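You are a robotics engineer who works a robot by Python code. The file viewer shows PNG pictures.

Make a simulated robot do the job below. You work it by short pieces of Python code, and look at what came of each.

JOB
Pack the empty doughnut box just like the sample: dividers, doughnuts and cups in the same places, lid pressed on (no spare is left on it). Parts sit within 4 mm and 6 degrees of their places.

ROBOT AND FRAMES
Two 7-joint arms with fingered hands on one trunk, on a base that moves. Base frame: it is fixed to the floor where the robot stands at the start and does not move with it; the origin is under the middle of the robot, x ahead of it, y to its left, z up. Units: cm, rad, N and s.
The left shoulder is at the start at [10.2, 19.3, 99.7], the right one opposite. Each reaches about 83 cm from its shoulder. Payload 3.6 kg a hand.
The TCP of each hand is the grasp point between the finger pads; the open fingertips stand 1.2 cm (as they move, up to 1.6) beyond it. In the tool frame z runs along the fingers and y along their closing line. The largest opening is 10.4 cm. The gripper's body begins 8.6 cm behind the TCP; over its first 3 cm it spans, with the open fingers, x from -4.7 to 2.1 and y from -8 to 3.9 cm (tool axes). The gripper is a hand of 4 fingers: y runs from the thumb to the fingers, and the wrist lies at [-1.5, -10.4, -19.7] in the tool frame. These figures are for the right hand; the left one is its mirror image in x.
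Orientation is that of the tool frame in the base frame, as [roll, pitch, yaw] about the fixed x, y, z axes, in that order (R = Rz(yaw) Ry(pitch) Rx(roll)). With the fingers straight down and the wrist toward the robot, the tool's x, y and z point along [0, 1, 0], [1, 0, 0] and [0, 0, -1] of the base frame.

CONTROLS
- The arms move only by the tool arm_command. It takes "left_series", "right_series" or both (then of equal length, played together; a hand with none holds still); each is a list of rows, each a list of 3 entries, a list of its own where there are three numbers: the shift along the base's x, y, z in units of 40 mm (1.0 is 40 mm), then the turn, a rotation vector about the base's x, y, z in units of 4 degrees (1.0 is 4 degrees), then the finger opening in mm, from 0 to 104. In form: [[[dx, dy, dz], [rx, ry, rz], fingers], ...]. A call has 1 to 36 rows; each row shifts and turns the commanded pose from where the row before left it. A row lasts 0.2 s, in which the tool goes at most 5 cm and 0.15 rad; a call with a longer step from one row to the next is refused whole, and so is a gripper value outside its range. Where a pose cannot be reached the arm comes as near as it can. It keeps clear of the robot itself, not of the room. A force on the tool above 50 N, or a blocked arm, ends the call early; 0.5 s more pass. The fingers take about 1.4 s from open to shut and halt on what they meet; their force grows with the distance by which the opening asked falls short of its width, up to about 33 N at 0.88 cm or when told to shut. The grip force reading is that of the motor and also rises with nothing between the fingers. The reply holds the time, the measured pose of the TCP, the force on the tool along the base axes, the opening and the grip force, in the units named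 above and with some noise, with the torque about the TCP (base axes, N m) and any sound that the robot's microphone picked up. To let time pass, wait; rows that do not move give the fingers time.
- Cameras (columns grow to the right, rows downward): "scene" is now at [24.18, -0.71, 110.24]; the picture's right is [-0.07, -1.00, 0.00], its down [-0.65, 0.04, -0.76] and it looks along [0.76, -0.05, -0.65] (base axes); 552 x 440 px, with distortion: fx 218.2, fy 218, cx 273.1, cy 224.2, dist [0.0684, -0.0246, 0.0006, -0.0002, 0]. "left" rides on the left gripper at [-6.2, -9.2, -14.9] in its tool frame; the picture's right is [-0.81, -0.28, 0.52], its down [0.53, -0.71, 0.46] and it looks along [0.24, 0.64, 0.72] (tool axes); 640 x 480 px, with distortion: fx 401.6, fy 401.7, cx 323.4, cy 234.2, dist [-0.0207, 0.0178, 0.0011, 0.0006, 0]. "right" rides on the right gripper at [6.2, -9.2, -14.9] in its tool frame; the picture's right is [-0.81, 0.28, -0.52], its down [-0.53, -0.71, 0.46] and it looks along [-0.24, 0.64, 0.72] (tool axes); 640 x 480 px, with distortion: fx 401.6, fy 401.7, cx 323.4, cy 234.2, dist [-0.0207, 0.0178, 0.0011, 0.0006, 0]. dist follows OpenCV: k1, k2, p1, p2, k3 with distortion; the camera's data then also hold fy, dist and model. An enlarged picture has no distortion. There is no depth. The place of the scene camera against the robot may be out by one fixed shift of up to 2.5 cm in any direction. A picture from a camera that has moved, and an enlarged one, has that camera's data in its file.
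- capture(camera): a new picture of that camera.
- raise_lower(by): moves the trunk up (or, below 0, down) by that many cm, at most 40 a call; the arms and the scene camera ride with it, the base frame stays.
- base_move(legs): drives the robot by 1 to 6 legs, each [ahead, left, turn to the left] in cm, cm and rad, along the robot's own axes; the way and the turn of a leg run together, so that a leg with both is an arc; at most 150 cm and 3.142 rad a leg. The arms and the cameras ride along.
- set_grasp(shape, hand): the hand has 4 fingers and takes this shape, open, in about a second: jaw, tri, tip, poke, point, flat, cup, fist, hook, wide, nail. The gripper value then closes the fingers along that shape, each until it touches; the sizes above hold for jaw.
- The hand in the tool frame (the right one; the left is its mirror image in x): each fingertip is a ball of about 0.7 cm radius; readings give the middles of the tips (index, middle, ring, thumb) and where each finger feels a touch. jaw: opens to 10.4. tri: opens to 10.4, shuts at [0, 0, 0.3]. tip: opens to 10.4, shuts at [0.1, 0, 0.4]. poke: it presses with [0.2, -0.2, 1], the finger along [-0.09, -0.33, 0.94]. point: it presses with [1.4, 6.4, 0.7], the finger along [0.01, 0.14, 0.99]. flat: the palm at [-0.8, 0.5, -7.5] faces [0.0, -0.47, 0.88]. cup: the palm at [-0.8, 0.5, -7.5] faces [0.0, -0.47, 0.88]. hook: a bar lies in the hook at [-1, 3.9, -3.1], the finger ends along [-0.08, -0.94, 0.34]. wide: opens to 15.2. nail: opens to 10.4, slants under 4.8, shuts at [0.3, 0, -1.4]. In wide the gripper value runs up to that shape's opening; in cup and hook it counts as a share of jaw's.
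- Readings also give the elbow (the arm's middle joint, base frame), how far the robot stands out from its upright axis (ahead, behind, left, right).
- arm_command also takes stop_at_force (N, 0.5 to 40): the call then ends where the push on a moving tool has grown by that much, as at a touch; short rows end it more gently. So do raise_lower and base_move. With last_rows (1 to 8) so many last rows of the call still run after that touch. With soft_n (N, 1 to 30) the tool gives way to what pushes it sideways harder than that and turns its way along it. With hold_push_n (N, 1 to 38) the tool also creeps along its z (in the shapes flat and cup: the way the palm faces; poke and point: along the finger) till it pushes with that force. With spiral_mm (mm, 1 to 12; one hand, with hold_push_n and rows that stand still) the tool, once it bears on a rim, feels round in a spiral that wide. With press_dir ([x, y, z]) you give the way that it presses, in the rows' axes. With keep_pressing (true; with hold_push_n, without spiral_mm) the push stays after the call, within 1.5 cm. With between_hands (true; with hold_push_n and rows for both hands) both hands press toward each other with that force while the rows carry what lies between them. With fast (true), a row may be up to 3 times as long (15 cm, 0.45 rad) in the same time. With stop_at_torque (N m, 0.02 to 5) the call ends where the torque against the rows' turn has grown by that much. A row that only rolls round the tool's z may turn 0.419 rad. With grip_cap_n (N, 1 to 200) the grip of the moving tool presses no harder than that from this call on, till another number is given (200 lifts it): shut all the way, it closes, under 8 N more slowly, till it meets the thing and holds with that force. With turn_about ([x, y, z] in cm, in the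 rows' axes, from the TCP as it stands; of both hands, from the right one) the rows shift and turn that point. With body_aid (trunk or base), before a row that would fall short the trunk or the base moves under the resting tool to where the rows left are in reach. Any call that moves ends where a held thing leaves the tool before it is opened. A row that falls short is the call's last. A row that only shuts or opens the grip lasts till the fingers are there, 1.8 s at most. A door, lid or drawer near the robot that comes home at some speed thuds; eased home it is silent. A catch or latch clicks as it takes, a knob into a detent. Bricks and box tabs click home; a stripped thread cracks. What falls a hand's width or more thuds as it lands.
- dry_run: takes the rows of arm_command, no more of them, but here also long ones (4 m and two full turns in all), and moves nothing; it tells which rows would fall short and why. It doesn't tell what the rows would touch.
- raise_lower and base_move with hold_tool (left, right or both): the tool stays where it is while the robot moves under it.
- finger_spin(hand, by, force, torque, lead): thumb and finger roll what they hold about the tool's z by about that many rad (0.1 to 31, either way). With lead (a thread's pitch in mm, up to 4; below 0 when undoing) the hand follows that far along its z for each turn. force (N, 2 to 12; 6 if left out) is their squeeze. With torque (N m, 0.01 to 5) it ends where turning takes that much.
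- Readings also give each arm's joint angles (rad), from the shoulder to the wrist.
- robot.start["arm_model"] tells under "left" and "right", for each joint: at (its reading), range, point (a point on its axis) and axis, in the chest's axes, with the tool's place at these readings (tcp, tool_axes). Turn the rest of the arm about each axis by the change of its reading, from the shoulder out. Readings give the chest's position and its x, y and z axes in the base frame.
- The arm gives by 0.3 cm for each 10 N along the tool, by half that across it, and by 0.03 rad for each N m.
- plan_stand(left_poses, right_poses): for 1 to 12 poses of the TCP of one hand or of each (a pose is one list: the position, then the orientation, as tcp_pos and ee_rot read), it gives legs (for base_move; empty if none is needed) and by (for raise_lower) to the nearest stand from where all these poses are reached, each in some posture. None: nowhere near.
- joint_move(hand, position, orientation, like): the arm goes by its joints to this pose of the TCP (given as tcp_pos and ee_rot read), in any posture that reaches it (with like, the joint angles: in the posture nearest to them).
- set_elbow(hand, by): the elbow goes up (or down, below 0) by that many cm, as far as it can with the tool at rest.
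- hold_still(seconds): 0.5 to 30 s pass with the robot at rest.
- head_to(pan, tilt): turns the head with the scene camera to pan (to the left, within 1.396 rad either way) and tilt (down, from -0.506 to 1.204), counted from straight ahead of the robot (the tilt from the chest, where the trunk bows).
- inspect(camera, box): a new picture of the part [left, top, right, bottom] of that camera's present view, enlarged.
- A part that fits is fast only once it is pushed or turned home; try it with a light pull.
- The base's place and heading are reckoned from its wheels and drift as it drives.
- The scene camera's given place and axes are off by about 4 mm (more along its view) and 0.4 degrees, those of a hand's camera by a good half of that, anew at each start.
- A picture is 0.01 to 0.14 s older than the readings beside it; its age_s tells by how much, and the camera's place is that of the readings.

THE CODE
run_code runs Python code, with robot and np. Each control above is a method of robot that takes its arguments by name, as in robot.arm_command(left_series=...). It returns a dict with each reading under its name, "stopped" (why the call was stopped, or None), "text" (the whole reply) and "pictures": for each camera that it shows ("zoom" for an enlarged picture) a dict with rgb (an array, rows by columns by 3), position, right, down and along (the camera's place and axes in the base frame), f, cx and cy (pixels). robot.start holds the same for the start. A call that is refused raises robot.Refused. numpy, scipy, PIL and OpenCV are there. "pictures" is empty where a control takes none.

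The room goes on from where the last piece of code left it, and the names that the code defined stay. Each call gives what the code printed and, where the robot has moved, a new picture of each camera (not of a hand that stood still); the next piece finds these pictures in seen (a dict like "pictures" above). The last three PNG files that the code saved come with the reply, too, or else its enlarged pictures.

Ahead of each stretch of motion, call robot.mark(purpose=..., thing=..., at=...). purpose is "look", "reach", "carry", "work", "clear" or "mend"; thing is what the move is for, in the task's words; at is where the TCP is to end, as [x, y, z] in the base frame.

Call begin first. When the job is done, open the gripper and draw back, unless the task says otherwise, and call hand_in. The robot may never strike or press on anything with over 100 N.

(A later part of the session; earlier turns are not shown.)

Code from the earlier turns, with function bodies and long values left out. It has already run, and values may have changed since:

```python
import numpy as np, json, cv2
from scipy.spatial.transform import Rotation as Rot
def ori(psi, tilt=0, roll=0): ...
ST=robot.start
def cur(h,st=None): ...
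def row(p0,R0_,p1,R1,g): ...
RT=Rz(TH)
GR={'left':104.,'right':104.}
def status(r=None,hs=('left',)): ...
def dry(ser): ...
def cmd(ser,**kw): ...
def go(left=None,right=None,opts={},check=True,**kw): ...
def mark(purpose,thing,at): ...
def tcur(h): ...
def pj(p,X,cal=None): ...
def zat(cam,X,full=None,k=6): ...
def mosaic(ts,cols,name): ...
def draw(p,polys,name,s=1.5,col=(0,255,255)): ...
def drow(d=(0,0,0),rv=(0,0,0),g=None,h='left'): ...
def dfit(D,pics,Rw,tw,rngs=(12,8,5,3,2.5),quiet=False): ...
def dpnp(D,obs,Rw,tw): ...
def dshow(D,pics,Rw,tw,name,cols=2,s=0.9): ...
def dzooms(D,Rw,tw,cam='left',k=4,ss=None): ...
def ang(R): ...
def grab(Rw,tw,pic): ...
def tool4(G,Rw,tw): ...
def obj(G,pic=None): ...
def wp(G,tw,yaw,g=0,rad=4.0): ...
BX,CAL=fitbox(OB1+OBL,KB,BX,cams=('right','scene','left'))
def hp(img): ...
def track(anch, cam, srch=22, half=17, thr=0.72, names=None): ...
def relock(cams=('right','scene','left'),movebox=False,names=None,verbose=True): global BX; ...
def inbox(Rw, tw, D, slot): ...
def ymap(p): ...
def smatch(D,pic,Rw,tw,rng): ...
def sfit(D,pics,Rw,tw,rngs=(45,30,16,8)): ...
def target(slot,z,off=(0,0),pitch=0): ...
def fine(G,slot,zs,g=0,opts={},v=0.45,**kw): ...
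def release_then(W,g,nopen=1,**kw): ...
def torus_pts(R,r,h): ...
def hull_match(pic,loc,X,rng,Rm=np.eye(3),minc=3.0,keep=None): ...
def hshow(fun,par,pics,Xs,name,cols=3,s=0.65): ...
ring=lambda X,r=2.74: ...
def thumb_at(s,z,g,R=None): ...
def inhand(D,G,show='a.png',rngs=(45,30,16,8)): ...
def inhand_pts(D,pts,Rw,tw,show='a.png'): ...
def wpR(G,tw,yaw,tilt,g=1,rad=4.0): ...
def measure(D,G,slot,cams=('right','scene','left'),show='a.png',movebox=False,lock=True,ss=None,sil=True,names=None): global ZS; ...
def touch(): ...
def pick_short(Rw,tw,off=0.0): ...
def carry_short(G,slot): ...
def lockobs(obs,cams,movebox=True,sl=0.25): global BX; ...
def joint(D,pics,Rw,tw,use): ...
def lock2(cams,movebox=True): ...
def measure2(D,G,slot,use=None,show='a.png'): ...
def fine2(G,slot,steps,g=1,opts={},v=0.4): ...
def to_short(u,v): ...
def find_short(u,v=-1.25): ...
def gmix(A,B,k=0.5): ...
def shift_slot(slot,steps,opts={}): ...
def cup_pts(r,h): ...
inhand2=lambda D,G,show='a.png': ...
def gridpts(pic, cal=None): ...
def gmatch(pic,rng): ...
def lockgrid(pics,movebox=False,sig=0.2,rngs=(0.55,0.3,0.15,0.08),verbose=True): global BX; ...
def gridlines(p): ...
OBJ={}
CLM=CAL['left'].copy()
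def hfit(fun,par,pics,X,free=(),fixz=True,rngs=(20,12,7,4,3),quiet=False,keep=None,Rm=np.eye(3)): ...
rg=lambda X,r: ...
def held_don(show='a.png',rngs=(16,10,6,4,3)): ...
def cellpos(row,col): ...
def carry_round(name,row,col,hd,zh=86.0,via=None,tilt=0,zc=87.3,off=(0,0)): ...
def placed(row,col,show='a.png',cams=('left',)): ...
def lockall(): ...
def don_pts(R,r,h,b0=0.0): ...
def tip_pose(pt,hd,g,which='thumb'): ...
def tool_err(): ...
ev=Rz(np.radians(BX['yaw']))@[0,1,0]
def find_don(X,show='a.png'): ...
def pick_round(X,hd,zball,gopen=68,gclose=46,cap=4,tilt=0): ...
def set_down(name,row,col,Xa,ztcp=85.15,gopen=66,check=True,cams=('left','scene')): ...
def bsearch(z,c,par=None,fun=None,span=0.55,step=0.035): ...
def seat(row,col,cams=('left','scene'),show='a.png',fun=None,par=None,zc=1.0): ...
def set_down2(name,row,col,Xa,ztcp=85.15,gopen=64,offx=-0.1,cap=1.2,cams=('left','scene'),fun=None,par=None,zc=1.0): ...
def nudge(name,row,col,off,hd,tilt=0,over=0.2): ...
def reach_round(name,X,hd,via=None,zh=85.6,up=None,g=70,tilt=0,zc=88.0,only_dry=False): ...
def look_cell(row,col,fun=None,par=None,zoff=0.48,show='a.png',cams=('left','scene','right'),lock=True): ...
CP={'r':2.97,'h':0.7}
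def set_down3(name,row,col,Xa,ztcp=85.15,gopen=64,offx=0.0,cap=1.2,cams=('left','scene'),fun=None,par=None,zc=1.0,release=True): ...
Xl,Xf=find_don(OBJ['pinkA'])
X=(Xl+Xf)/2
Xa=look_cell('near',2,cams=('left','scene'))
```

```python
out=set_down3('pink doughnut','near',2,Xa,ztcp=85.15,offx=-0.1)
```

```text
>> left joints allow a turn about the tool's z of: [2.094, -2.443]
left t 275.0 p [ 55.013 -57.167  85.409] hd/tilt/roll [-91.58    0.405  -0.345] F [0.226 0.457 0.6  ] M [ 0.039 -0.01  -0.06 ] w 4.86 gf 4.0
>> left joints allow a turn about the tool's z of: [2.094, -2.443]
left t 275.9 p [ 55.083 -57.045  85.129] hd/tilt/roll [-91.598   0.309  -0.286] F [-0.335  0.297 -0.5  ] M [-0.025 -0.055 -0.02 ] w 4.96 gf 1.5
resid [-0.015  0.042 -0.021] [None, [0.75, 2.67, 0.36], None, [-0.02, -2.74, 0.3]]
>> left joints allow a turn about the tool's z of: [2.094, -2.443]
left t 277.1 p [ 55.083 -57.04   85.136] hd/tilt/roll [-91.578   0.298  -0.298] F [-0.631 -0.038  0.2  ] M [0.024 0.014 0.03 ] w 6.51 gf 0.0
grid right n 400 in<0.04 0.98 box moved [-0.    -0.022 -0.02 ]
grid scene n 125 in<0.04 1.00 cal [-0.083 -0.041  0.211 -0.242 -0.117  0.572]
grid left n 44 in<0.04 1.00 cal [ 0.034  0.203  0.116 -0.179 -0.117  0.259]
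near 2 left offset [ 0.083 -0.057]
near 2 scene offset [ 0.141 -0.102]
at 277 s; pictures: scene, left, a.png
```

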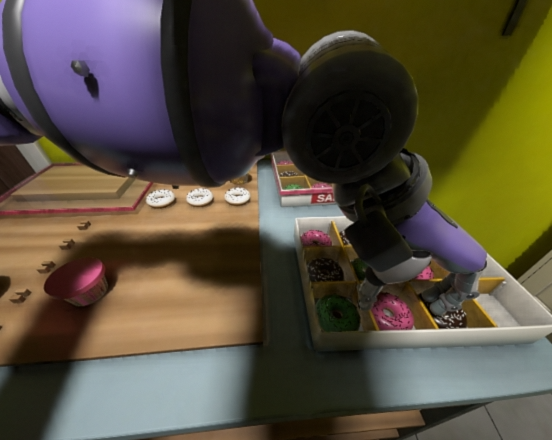

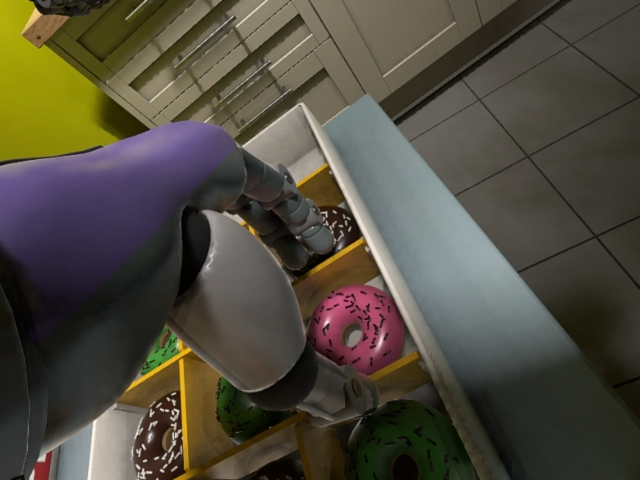

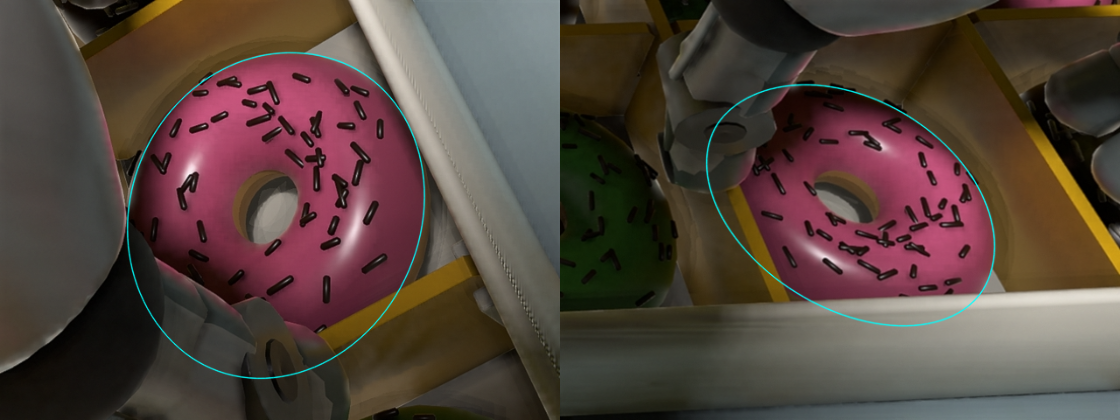

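```python
def chain(poses,h='left'):
    p,R=cur(h);rows=[]
    for q,Rq in poses:
        pn,Rn=RT@np.array(q,float),RT@Rq;rows.append(row(p,R,pn,Rn,60));p,R=pn,Rn
    return dry({h+'_series':rows})
cy=OBJ['cupY']
for hd in (0,-10,-20):
    print(hd,chain([([70,-48,88],ori(-40)),([cy[0],cy[1],87.6],ori(0)),([cy[0],cy[1],84.7],ori(0)),([cy[0],cy[1],88.5],ori(0)),([75,-44,89.5],ori(hd)),([*cellpos('mid',4)[:2],89.3],ori(hd)),([*cellpos('mid',4)[:2],84.8],ori(hd))]))
for rw in ('far','near'):
  for hd in (-90,0,-45):
    print(rw,hd,chain([([68,-48,89],ori(hd)),([*cellpos(rw,4)[:2],89.3],ori(hd)),([*cellpos(rw,4)[:2],85],ori(hd))]))
print(tcur('right'))
```

```text
0 left hand would fall short: row 6, 7 (row 6: joint 2 at its end (1 is at the shoulder); short by 3.7 cm and 0.0 rad; no clear posture reaches the last pose from here; it does with the base -7.1 cm ahead and -7.1 to the left; it does with the tool turned by [-0
-10 left hand would fall short: row 6, 7 (row 6: joint 2 at its end (1 is at the shoulder); short by 1.3 cm and 0.0 rad; no clear posture reaches the last pose from here; it does with the base -7.1 cm ahead and -7.1 to the left; it does with the tool turned by [-0
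-20 every row is in reach
far -90 every row is in reach
far 0 left hand would fall short: row 2, 3 (row 2: the arm would meet the robot's body; short by 3.4 cm and 0.0 rad; no clear posture reaches the last pose from here; it does with the base -7.1 cm ahead and -7.1 to the left; it does with the tool turned by [-0.122, 
far -45 every row is in reach
near -90 every row is in reach
near 0 left hand would fall short: row 2, 3 (row 2: joint 2 at its end (1 is at the shoulder); short by 3.6 cm and 0.0 rad; no clear posture reaches the last pose from here; it does with the base -7.1 cm ahead and -7.1 to the left; it does with the tool turned by [-0
near -45 every row is in reach
(array([ 59.176, -85.485,  97.984]), array([[ 0.424,  0.81 , -0.404],
       [ 0.73 , -0.043,  0.682],
       [ 0.535, -0.585, -0.61 ]]))
at 277 s; pictures: scene
```

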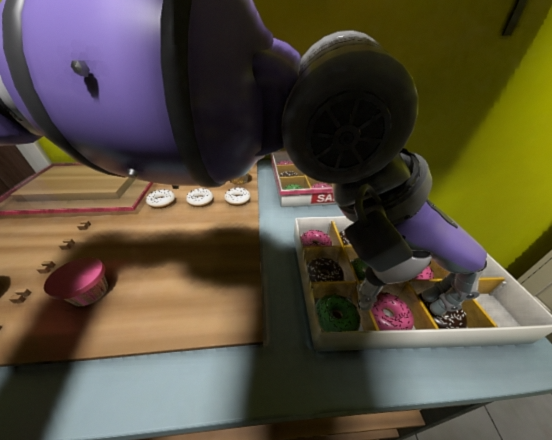

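```python
for hd in (-15,-17):
    print(hd,chain([([70,-48,88],ori(-40)),([cy[0],cy[1],87.6],ori(0)),([cy[0],cy[1],88.5],ori(0)),([75,-44,89.5],ori(hd)),([*cellpos('mid',4)[:2],89.3],ori(hd)),([*cellpos('mid',4)[:2],84.8],ori(hd))]))
def find_cup(X,show='a.png',cams=('left','scene')):
    X=np.array([X[0],X[1],84.7]);zs=[zat(cm,X,k=2.6 if cm=='left' else 6) for cm in cams]
    Xl,_=hfit(cup_pts,CP,zs[:1],X,rngs=(30,20,12,8,5,3));Xf,_=hfit(cup_pts,CP,zs[:1],Xl,fixz=False,rngs=(8,5,3))
    hshow(cup_pts,CP,zs,Xl,show,2,0.8);return Xl,Xf
def reach_cup(name,X,hd,via=None,zh=87.3,zc=88.6,g=74):
    p0,R0_=tcur('left');R=ori(hd);e=np.array([X[0],X[1],zh]);d=((np.array(via[-1][0],float) if via else p0)-e)*[1,1,0];d/=np.linalg.norm(d)
    W=[(p0*[1,1,0]+[0,0,min(zc-0.6,p0[2]+2.5)],R0_,GR['left'],1.5)]
    if via: W+=[(np.array(v[0],float),v[1],g,12) for v in via]
    W+=[(e*[1,1,0]+d*1.5+[0,0,zc],R,g,1.5),(e,R,g)]
    mark('reach',name,[X[0],X[1],84.7]);go(W,v=3.3,w=0.12,ease=2);CAL['left']=CLM.copy()
reach_cup('yellow cup',cy,0,via=[([73,-43,88.4],ori(-25))])
Xl,Xf=find_cup(cy)
```

```text
-15 left hand would fall short: row 6 (row 6: the arm would meet the robot's body; short by 3.4 cm and 0.0 rad; the last pose is in reach with the trunk moved by -5.0 cm; with body_aid the robot looks for a place from which the rows are in reach)
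-17 left hand would fall short: row 6 (row 6: the arm would meet the robot's body; short by 2.1 cm and 0.0 rad; the last pose is in reach with the trunk moved by -5.0 cm; with body_aid the robot looks for a place from which the rows are in reach)
>> left joints allow a turn about the tool's z of: [1.047, -0.873]
left t 281.5 p [ 91.796 -36.705  87.201] hd/tilt/roll [ 0.266 -0.208 -0.141] F [-0.097  0.026 -1.3  ] M [ 0.058 -0.016 -0.01 ] w 7.3 gf 0.1
[ 91.743 -36.682  84.7  ] {'r': 2.97, 'h': 0.7} n 89 in<1.5 0.99
[ 91.8   -36.667  84.604] {'r': 2.97, 'h': 0.7} n 102 in<1.5 1.0
at 281 s; pictures: scene, left, a.png
```

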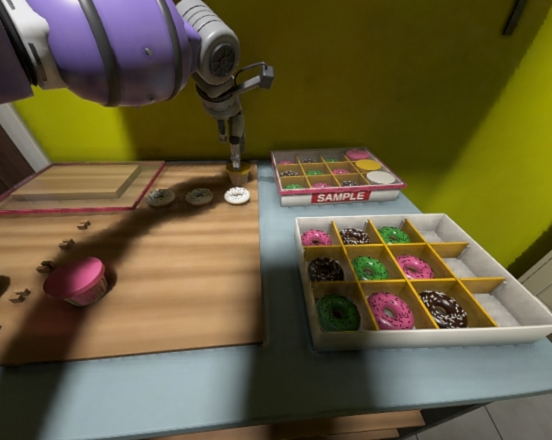

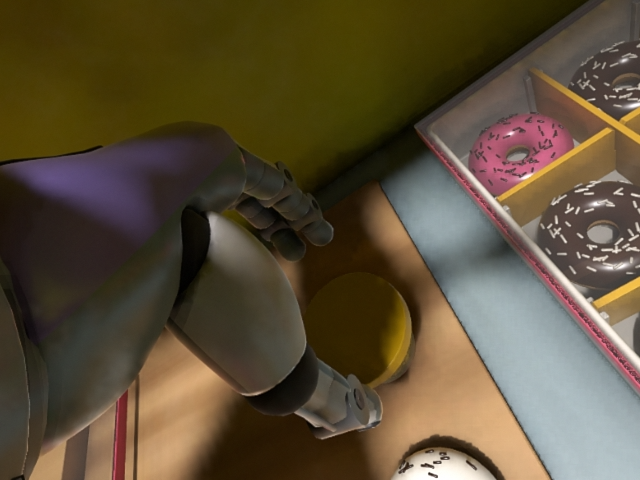

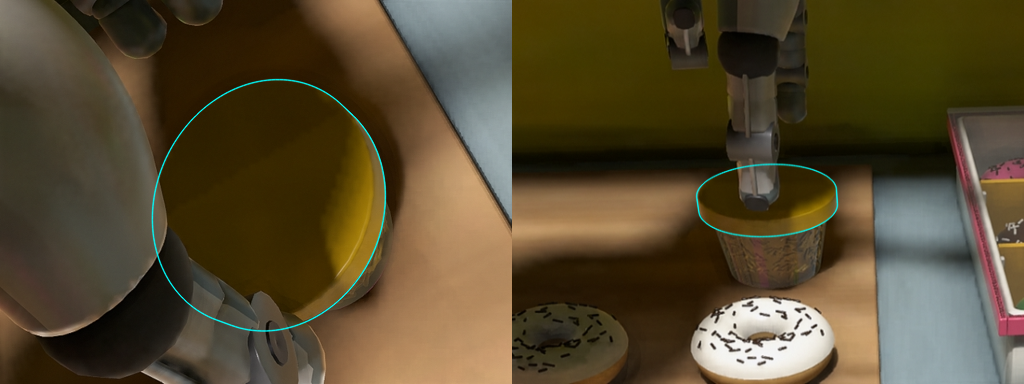

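```python
X=(Xl+Xf)/2
pick_round(X,0,84.36,gopen=72,gclose=48,cap=5)
c=cellpos('mid',4)
for hd in (-20,-22,-25):
    print(hd,chain([([X[0],X[1],88.5],ori(0)),([75,-44,89.5],ori(hd)),([c[0],c[1],89.3],ori(hd)),([c[0],c[1],84.8],ori(hd)),([c[0]-0.3,c[1]-0.3,84.8],ori(hd))]))
z1=zat('left',X,k=2.4);z2=zat('scene',X,k=6);mosaic([cv2.resize(z1['rgb'],(640,480)),cv2.resize(z2['rgb'],(640,480))],2,'a.png')
```

```text
>> left joints allow a turn about the tool's z of: [1.047, -0.873]
left t 283.1 p [ 91.795 -36.531  84.709] hd/tilt/roll [-0.107 -0.231  0.516] F [ 0.347 -1.025  0.2  ] M [0.008 0.029 0.01 ] w 7.27 gf 0.0
>> left joints allow a turn about the tool's z of: [1.047, -0.873]
left t 284.2 p [ 91.809 -36.532  84.733] hd/tilt/roll [-0.101 -0.21   0.52 ] F [-0.806 -0.302  1.   ] M [-0.029  0.008 -0.03 ] w 5.42 gf 5.4
[[-0.84, 3.36, 0.39], [0.76, 3.35, 0.46], [2.46, -0.74, -5.93], [0.11, -3.43, 0.34]] [[-0.78, 2.82, 0.36], [0.71, 2.86, 0.4], None, [0.14, -2.91, 0.28]]
-20 every row is in reach
-22 every row is in reach
-25 every row is in reach
at 284 s; pictures: scene, left, a.png
```

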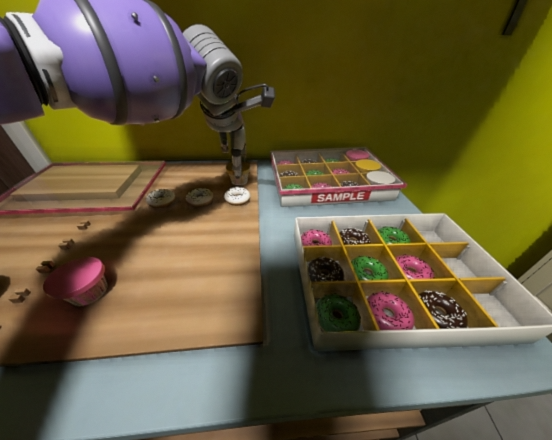

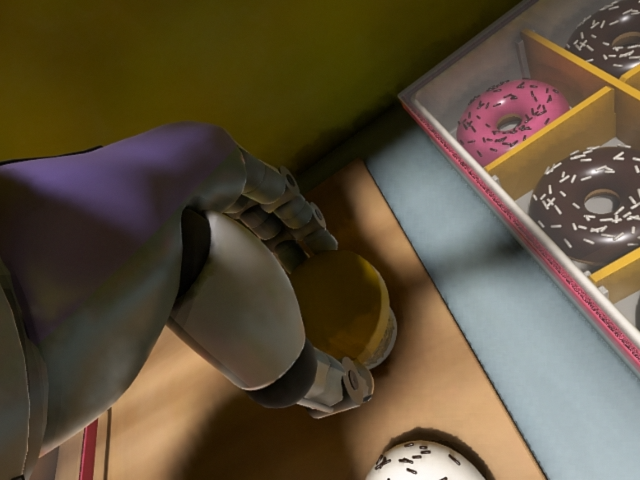

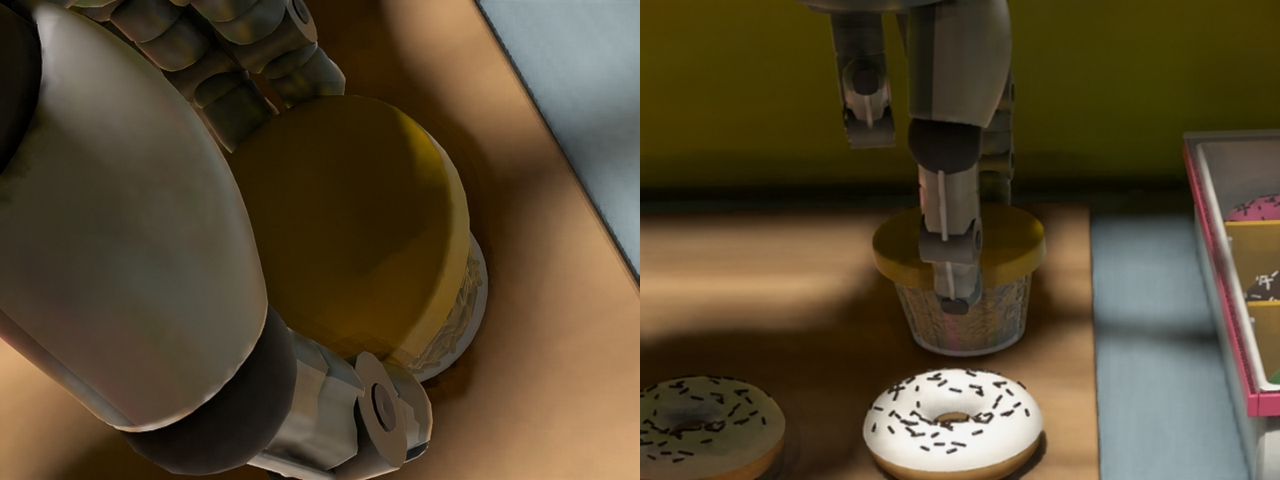

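```python
def carry_cup(name,row,hd,via,zh=86.7,zc=89.6,zup=88.6):
    p0,R0_=tcur('left');c=cellpos(row,4);R=ori(hd);g=GR['left'];e=np.array([c[0],c[1],zh])
    W=[(p0*[1,1,0]+[0,0,zup],R0_,g,2.0)]+[(np.array(v[0],float),v[1],g,12) for v in via]+[(e*[1,1,0]+[0,0,zc],R,g,1.2),(e,R,g)]
    mark('carry',name,e);go(W,v=2.6,w=0.1,ease=2.5);print(ST['left_fingertips'],touch())
carry_cup('yellow cup','mid',-22,[([75,-42,89.7],ori(-15))])
Xa=look_cell('mid',4,fun=cup_pts,par=CP,zoff=0.03)
```

```text
>> left joints allow a turn about the tool's z of: [1.571, 0.0]
left t 289.4 p [ 61.585 -70.395  86.632] hd/tilt/roll [-21.922   0.219  -0.218] F [-0.386  0.104 -1.   ] M [-0.026  0.017  0.   ] w 5.34 gf 5.2
[[-0.84, 3.36, 0.39], [0.76, 3.35, 0.46], [2.51, -0.51, -6.39], [-0.16, -3.45, 0.27]] [[-0.77, 2.89, 0.42], [0.69, 2.89, 0.38], None, [0.04, -2.87, 0.32]]
grid right n 123 in<0.04 0.94 box moved [-0.018 -0.003  0.003]
grid scene n 425 in<0.04 0.99 cal [-0.082 -0.03   0.216 -0.235 -0.112  0.573]
grid left n 32 in<0.04 0.94 cal [ 0.021  0.213  0.084 -0.21  -0.121  0.199]
left [ 0.119 -0.138] in tool [0.114 0.095 0.03 ]
scene [ 0.15  -0.319] in tool [-0.042  0.192  0.031]
right [ 0.068 -0.095] in tool [0.135 0.033 0.03 ]
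all [ 0.105 -0.136] 86.62  tool [-0.013 -0.208] in tool [0.11  0.082 0.01 ]
at 289 s; pictures: scene, left, a.png
```

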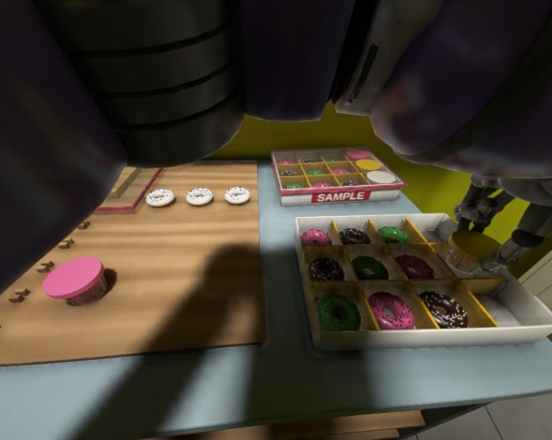

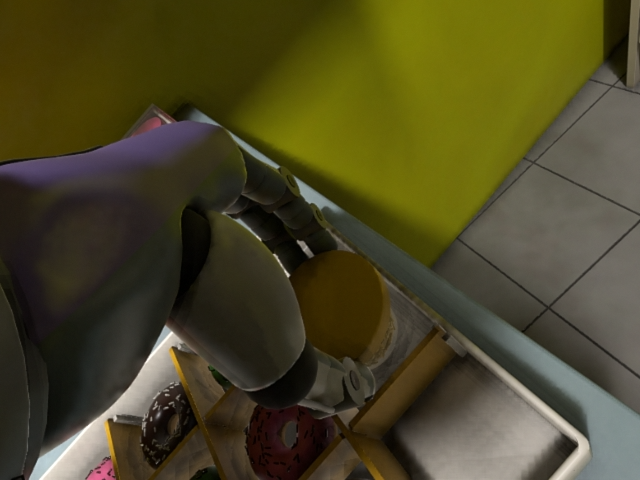

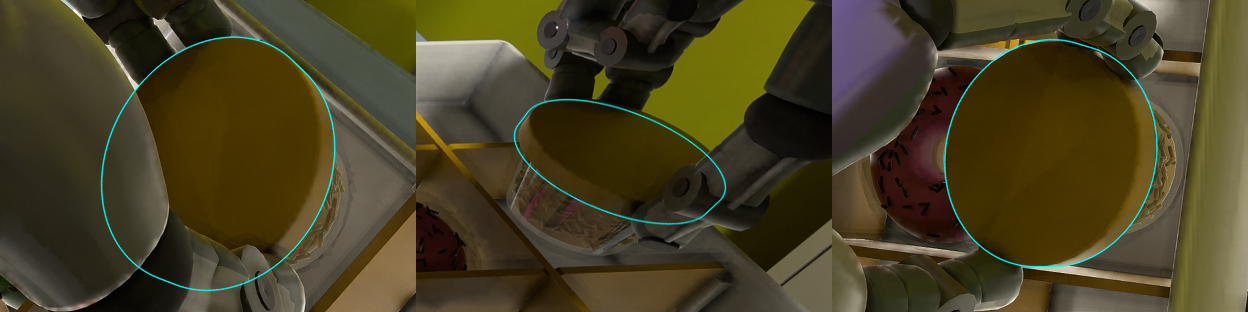

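```python
def cup_lower(row,Xa,z,gain=0.8,cap=None):
    p,R=tcur('left');d=np.r_[-(Xa-cellpos(row,4))[:2]*gain,z-p[2]];n=max(2,int(np.ceil(abs(d[2])/0.35)))
    kw={} if cap is None else dict(grip_cap_n=cap)
    r=cmd({'left_series':[drow(d/n)]*n},stop_at_force=2,**kw);status(r);print(touch(),ST.get('left_mean force'))
cup_lower('mid',Xa,85.45)
Xa=look_cell('mid',4,fun=cup_pts,par=CP,zoff=0.03)
```

```text
>> left joints allow a turn about the tool's z of: [1.745, 0.0]
left t 290.6 p [ 61.419 -70.196  85.574] hd/tilt/roll [-21.907   0.178  -0.235] F [-0.342 -0.116  0.   ] M [-0.015 -0.017 -0.01 ] w 5.34 gf 4.9
[[-0.77, 2.89, 0.5], [0.72, 2.82, 0.4], None, [0.12, -2.91, 0.3]] [-0.12, -0.22, -0.2]
grid right n 130 in<0.04 0.96 box moved [ 0.016 -0.008  0.011]
grid scene n 391 in<0.04 0.99 cal [-0.078 -0.033  0.214 -0.246 -0.118  0.572]
grid left n 22 in<0.04 0.95 cal [ 0.061  0.151  0.113 -0.232 -0.131  0.205]
left [0.019 0.016] in tool [0.096 0.193 0.03 ]
scene [ 0.025 -0.086] in tool [0.004 0.238 0.031]
right [ 0.017 -0.006] in tool [0.075 0.2   0.031]
all [ 0.015 -0.013] 85.55  tool [-0.197 -0.001] in tool [0.068 0.201 0.019]
at 291 s; pictures: scene, left, a.png
```

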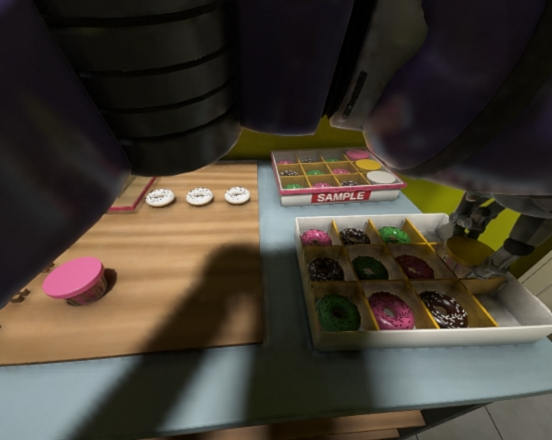

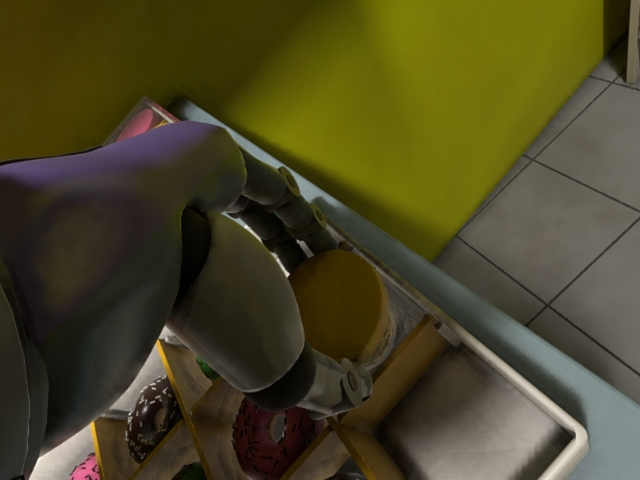

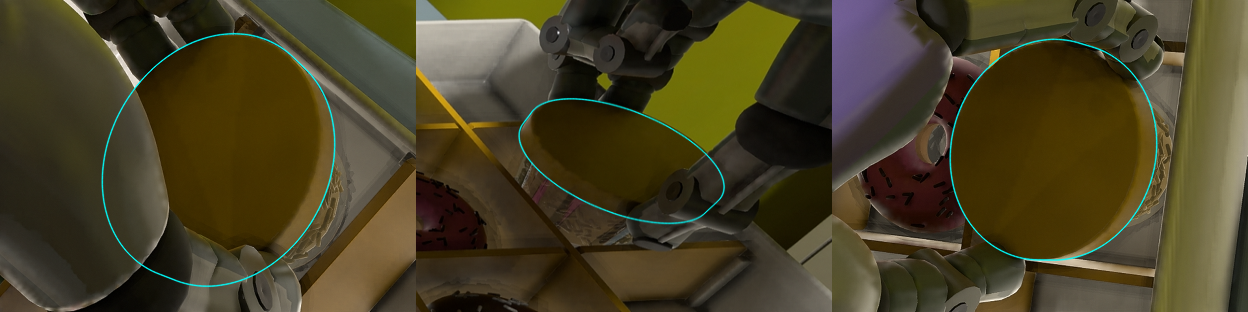

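```python
cup_lower('mid',Xa,85.1,gain=0.5,cap=1.6)
Xa=look_cell('mid',4,fun=cup_pts,par=CP,zoff=0.03)
def seat_cup(row,show='a.png',cams=('left','scene','right')):
    lockall();c=cellpos(row,4)*[1,1,0]+[0,0,84.2];zs=[zat(cm,c,k=2.6 if cm=='left' else (5 if cm=='scene' else 4)) for cm in cams]
    for z in zs:
        Y=bsearch(z,c,CP,cup_pts,span=0.35);Y,_=hfit(cup_pts,CP,[z],Y,rngs=(4,3),quiet=True);print(z['cam'],(Y-c)[:2])
    Xa,_=hfit(cup_pts,CP,zs,c,fixz=False,rngs=(10,6,4,3),quiet=True);print('all',Xa-c);hshow(cup_pts,CP,zs,Xa,show,3,0.8);return Xa
if np.linalg.norm((Xa-cellpos('mid',4))[:2])<0.12:
    mark('clear','yellow cup',tcur('left')[0])
    r=cmd({'left_series':[drow(g=62)]});status(r);print(touch())
    Xs=seat_cup('mid','b.png')
```

```text
>> left joints allow a turn about the tool's z of: [1.745, 0.0]
left t 291.5 p [ 61.544 -70.071  85.05 ] hd/tilt/roll [-21.812   0.188  -0.093] F [ 0.367  0.212 -0.9  ] M [-0.005 -0.019 -0.02 ] w 5.46 gf 1.5
[[-0.67, 2.85, 0.41], [0.83, 2.92, 0.48], None, [0.1, -2.96, 0.24]] [-0.12, -0.22, -0.2]
grid right n 153 in<0.04 0.93 box moved [ 0.008  0.021 -0.011]
grid scene n 388 in<0.04 0.99 cal [-0.077 -0.03   0.224 -0.252 -0.121  0.555]
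grid left n 20 in<0.04 1.00 cal [ 0.226  0.146  0.115 -0.236 -0.18   0.218]
left [-0.097  0.008] in tool [-0.094  0.017  0.03 ]
scene [-0.144 -0.015] in tool [-0.134 -0.018  0.03 ]
right [-0.02  -0.164] in tool [-0.226  0.153  0.031]
all [-0.092 -0.017] 84.99  tool [-0.078  0.102] in tool [-0.116  0.031  0.062]
>> left joints allow a turn about the tool's z of: [1.745, 0.0]
left t 292.7 p [ 61.538 -70.074  85.072] hd/tilt/roll [-21.83    0.203  -0.098] F [ 0.026  0.097 -0.8  ] M [ 0.038 -0.052 -0.01 ] w 6.18 gf 0.2
None
grid right n 161 in<0.04 0.93 box moved [-0.02  -0.005  0.054]
grid scene n 358 in<0.04 0.96 cal [-0.078 -0.019  0.215 -0.253 -0.117  0.564]
grid left n 31 in<0.04 0.90 cal [ 0.238  0.132  0.083 -0.245 -0.178  0.221]
left [0.133 0.212]
scene [0.329 0.04 ]
right [0.005 0.309]
all [-0.001  0.048  0.106]
at 293 s; pictures: scene, left, a.png, b.png
```

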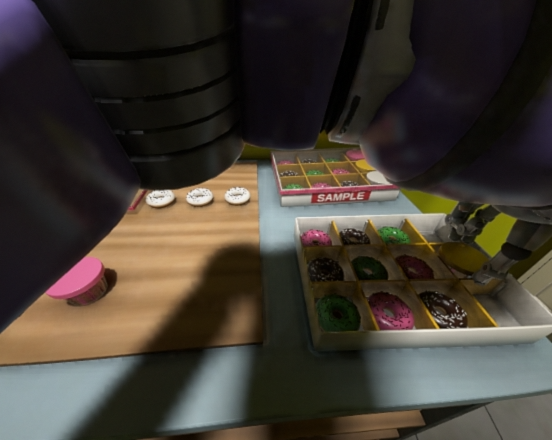

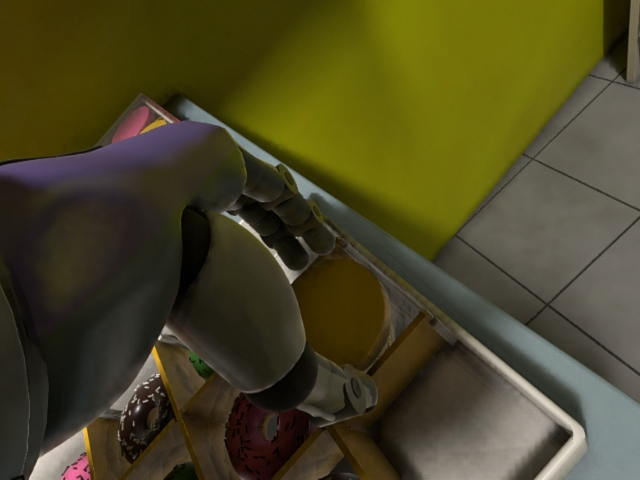

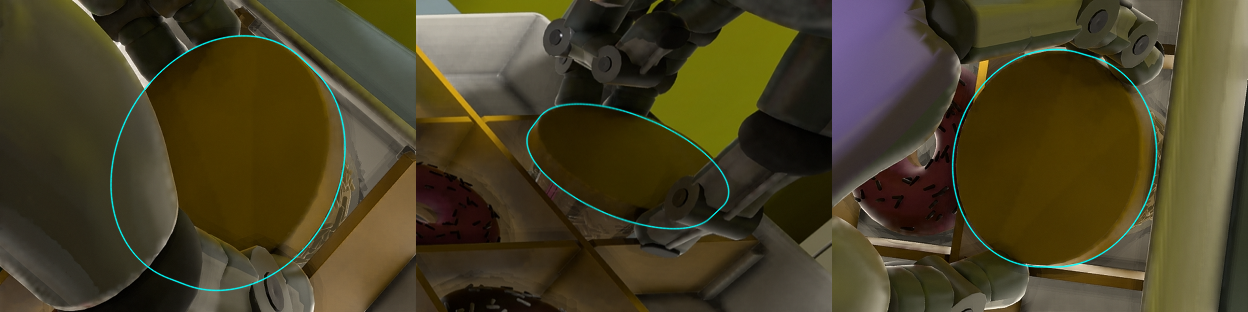

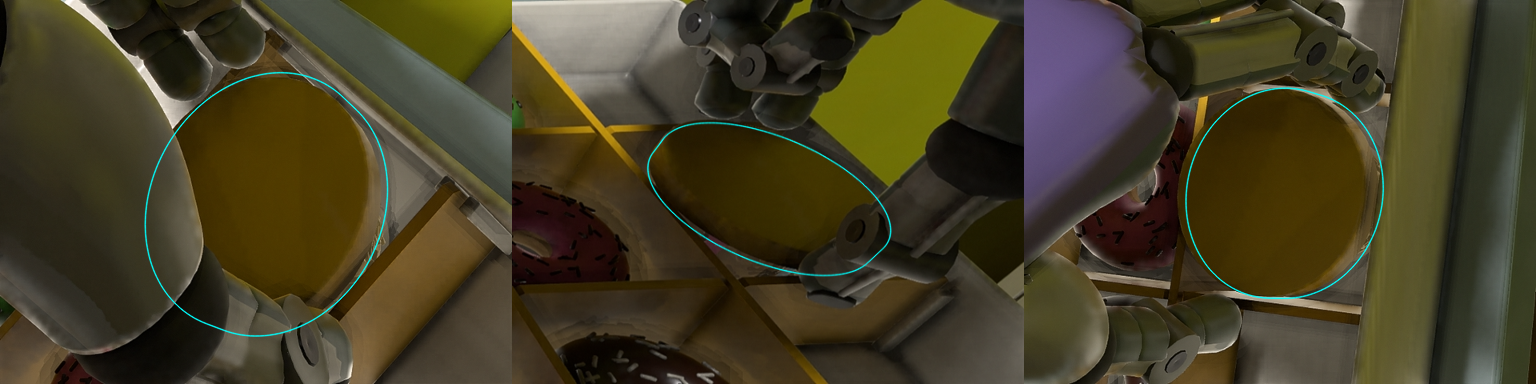

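```python
def bright(im,g=0.55): return (255*(im/255.)**g).astype(np.uint8)
c=cellpos('mid',4)*[1,1,0]+[0,0,84.2]
zs=[zat('left',c,k=2.6),zat('scene',c,k=6),zat('right',c,k=4)]
ts=[]
for z in zs:
    z=dict(z);z['rgb']=bright(z['rgb']);ts.append(cv2.resize(z['rgb'],(640,480)))
for z in zs:
    z=dict(z);z['rgb']=bright(z['rgb']);P=cup_pts(**CP)+c
    ts.append(cv2.resize(draw(z,[pj(z,P[:160]),pj(z,P[160:])]+gridlines(z),None,1),(640,480)))
mosaic(ts,3,'a.png')
```

```text
at 293 s; pictures: a.png
```

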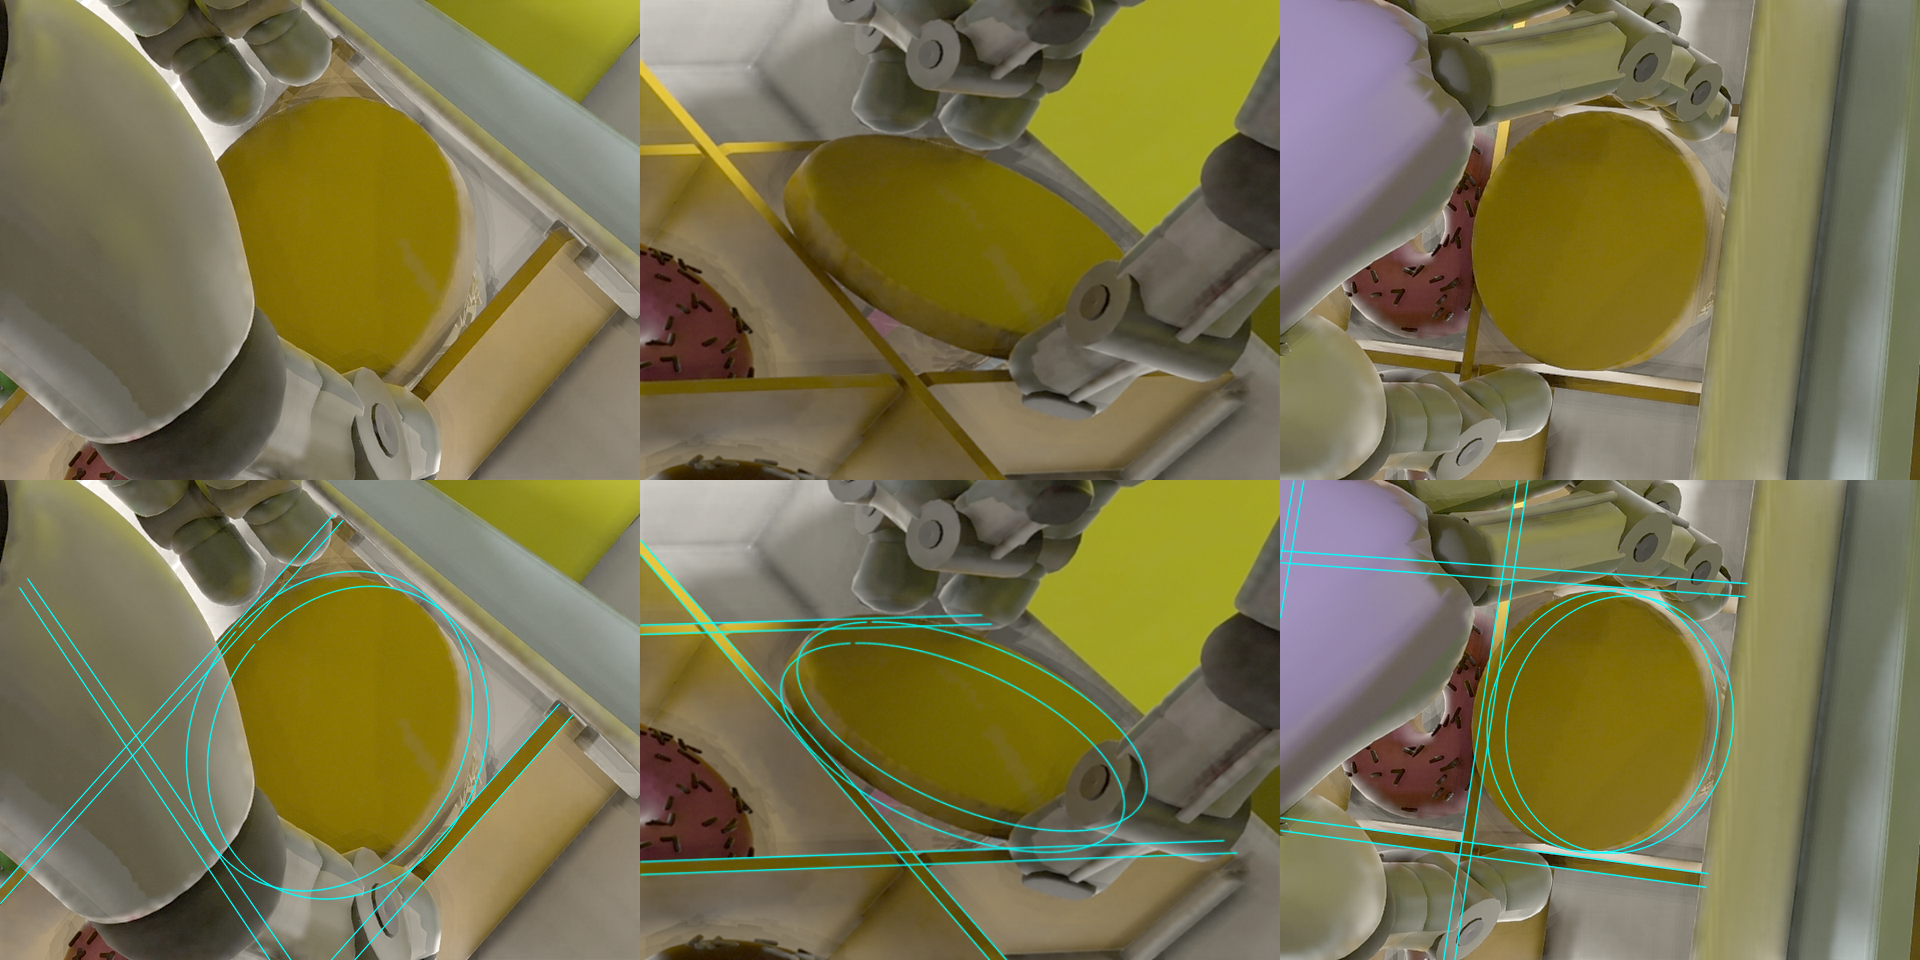

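```python
def cup_t(r,h,a,b):
    return cup_pts(r,h)@Rot.from_rotvec(np.radians([a,b,0])).as_matrix().T
zb=[]
for z in zs:
    z=dict(z);z['rgb']=bright(z['rgb']);zb.append(z)
for a0 in (0,4):
  for x0 in ([0,0.05,0.1],[0,0.2,0.2]):
    X5,p5=hfit(cup_t,dict(CP,a=a0,b=0.0),zb,c+x0,free=('a','b'),fixz=False,rngs=(8,6,4,3,3));print(X5-c)
ts=[]
for z in zb:
    P=cup_t(**p5)+X5;ts.append(cv2.resize(draw(z,[pj(z,P[:160]),pj(z,P[160:])],None,1),(640,480)))
mosaic(ts,3,'a.png')
```

```text
[ 61.575 -70.045  84.464] {'r': 2.97, 'h': 0.7, 'a': 2.728, 'b': -0.336} n 249 in<1.5 0.92
[-0.036  0.134  0.264]
[ 61.637 -70.027  84.445] {'r': 2.97, 'h': 0.7, 'a': 2.403, 'b': 0.025} n 247 in<1.5 0.85
[0.025 0.152 0.245]
[ 61.578 -70.046  84.462] {'r': 2.97, 'h': 0.7, 'a': 2.748, 'b': -0.316} n 241 in<1.5 0.92
[-0.034  0.133  0.262]
[ 61.636 -70.028  84.445] {'r': 2.97, 'h': 0.7, 'a': 2.42, 'b': 0.015} n 242 in<1.5 0.87
[0.025 0.151 0.245]
at 293 s; pictures: a.png
```

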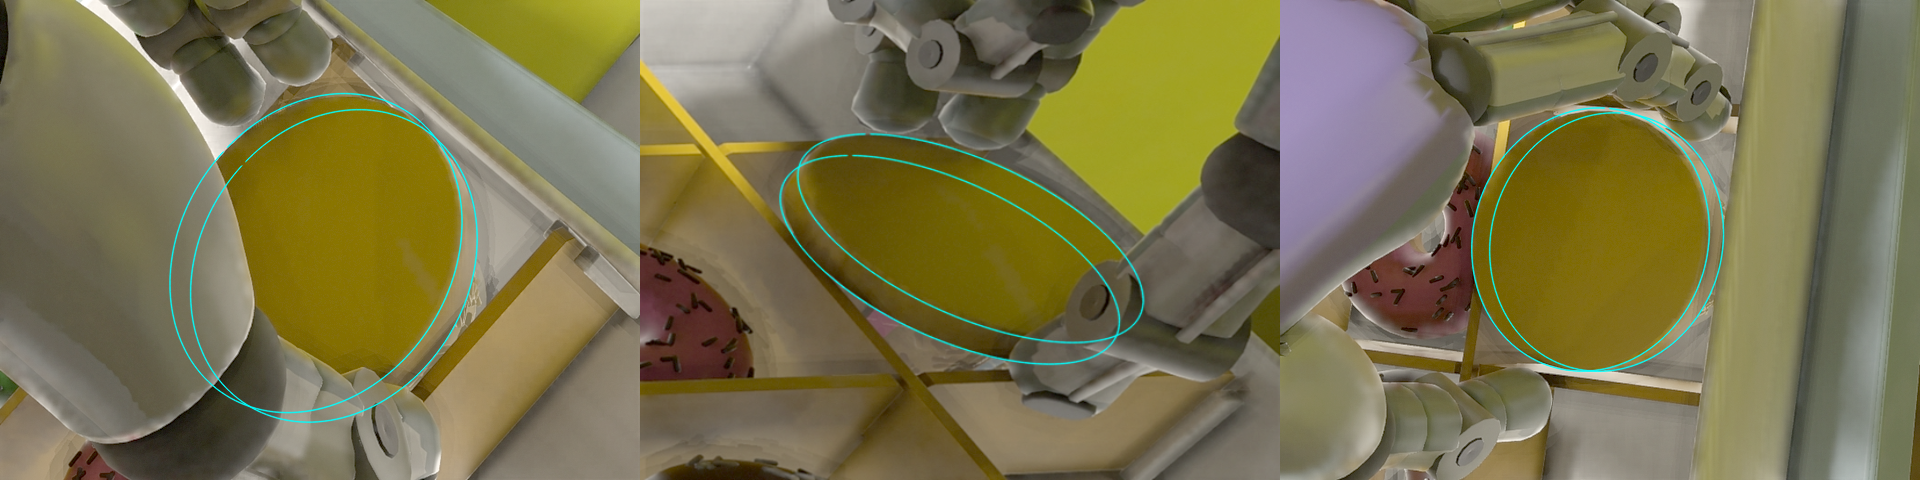

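```python
p0,R0_=tcur('left');c=cellpos('mid',4)
pa=np.array([c[0],c[1]+0.6,86.0]);mark('mend','yellow cup',pa-[0,0.4,0.7])
go([(p0*[1,1,0]+[0,0,85.95],R0_,62,0.2),(pa,R0_,22)],v=0.6,w=0.05,ease=1)
r=cmd({'left_series':[drow((0,0,-0.15))]*5},stop_at_force=2);status(r);print(ST['left_fingertips'],touch())
```

```text
>> left joints allow a turn about the tool's z of: [1.745, 0.0]
left t 294.0 p [ 61.533 -69.715  86.035] hd/tilt/roll [-21.874   0.203  -0.163] F [-0.038  0.631 -0.1  ] M [-0.051  0.003  0.02 ] w 2.51 gf 1.7
STOPPED stopped in row 4 (left hand): the force on the tool changed by as much as was asked; the commanded pose now lies on the row's line, as far along as the tool got
>> left joints allow a turn about the tool's z of: [1.745, 0.0] | stopped in row 4 (left hand): the force on the tool changed by as much as was asked; the commanded pose now lies on the row's line, as far along as the tool got
left t 295.2 p [ 61.525 -69.646  85.763] hd/tilt/roll [-21.875   0.293  -0.135] F [ 0.457 -0.226  0.4  ] M [ 0.026 -0.017 -0.03 ] w 2.12 gf 0.1
[[-0.76, 1.75, 0.42], [0.93, 1.75, 0.4], [2.5, -0.68, -5.49], [-0.08, -1.86, 0.28]] None
at 295 s; pictures: scene, left
```

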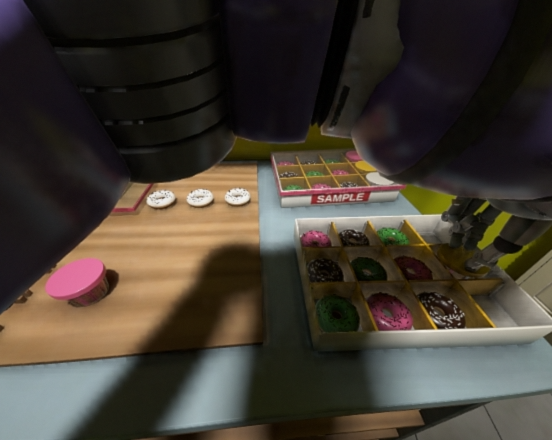

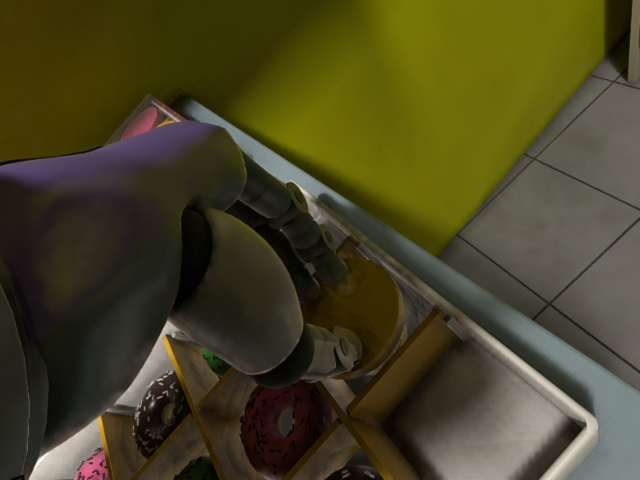

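```python
d=-0.45*ev
r=cmd({'left_series':[drow()]*2+[drow(d/4)]*4},hold_push_n=2.5);status(r);print(ST['left_fingertips'],touch())
def fit_cup5(row,show='a.png',lock=True,cams=('left','scene','right')):
    if lock: lockall()
    c=cellpos(row,4)*[1,1,0]+[0,0,84.2];zb=[]
    for cm in cams:
        z=dict(zat(cm,c,k={'left':2.6,'scene':6,'right':4}[cm]));z['rgb']=bright(z['rgb']);zb.append(z)
    for x0 in ([0,0,0],[0,0.1,0.2]):
        X5,p5=hfit(cup_t,dict(CP,a=0.0,b=0.0),zb,c+x0,free=('a','b'),fixz=False,rngs=(8,6,4,3,3));print('  ->',X5-c)
    ts=[]
    for z in zb:
        P=cup_t(**p5)+X5;ts.append(cv2.resize(draw(z,[pj(z,P[:160]),pj(z,P[160:])],None,1),(640,480)))
    mosaic([cv2.resize(z['rgb'],(640,480)) for z in zb]+ts,len(zb),show)
fit_cup5('mid')
```

```text
>> left joints allow a turn about the tool's z of: [1.745, 0.0]
left t 296.6 p [ 61.469 -70.152  85.653] hd/tilt/roll [-21.921   0.227  -0.123] F [-0.464 -0.186  1.   ] M [ 0.029 -0.008 -0.02 ] w 2.32 gf 0.0
[[-0.76, 1.75, 0.42], [0.93, 1.75, 0.4], [2.5, -0.68, -5.49], [0.1, -1.82, 0.21]] [None, [1.25, 1.55, 1.25], None, [-0.32, -2.13, 1.21]]
grid right n 171 in<0.04 0.87 box moved [ 0.006 -0.093 -0.014]
grid scene n 378 in<0.04 0.74 cal [-0.011 -0.019  0.247 -0.252 -0.117  0.568]
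grid left n 48 in<0.04 1.00 cal [ 0.004  0.25   0.057 -0.199 -0.108  0.189]
[ 61.647 -70.255  84.223] {'r': 2.97, 'h': 0.7, 'a': 0.247, 'b': -1.122} n 122 in<1.5 0.82
  -> [0.032 0.018 0.023]
[ 61.645 -70.155  84.454] {'r': 2.97, 'h': 0.7, 'a': 2.253, 'b': 0.65} n 223 in<1.5 0.88
  -> [0.03  0.117 0.254]
at 297 s; pictures: scene, left, a.png
```

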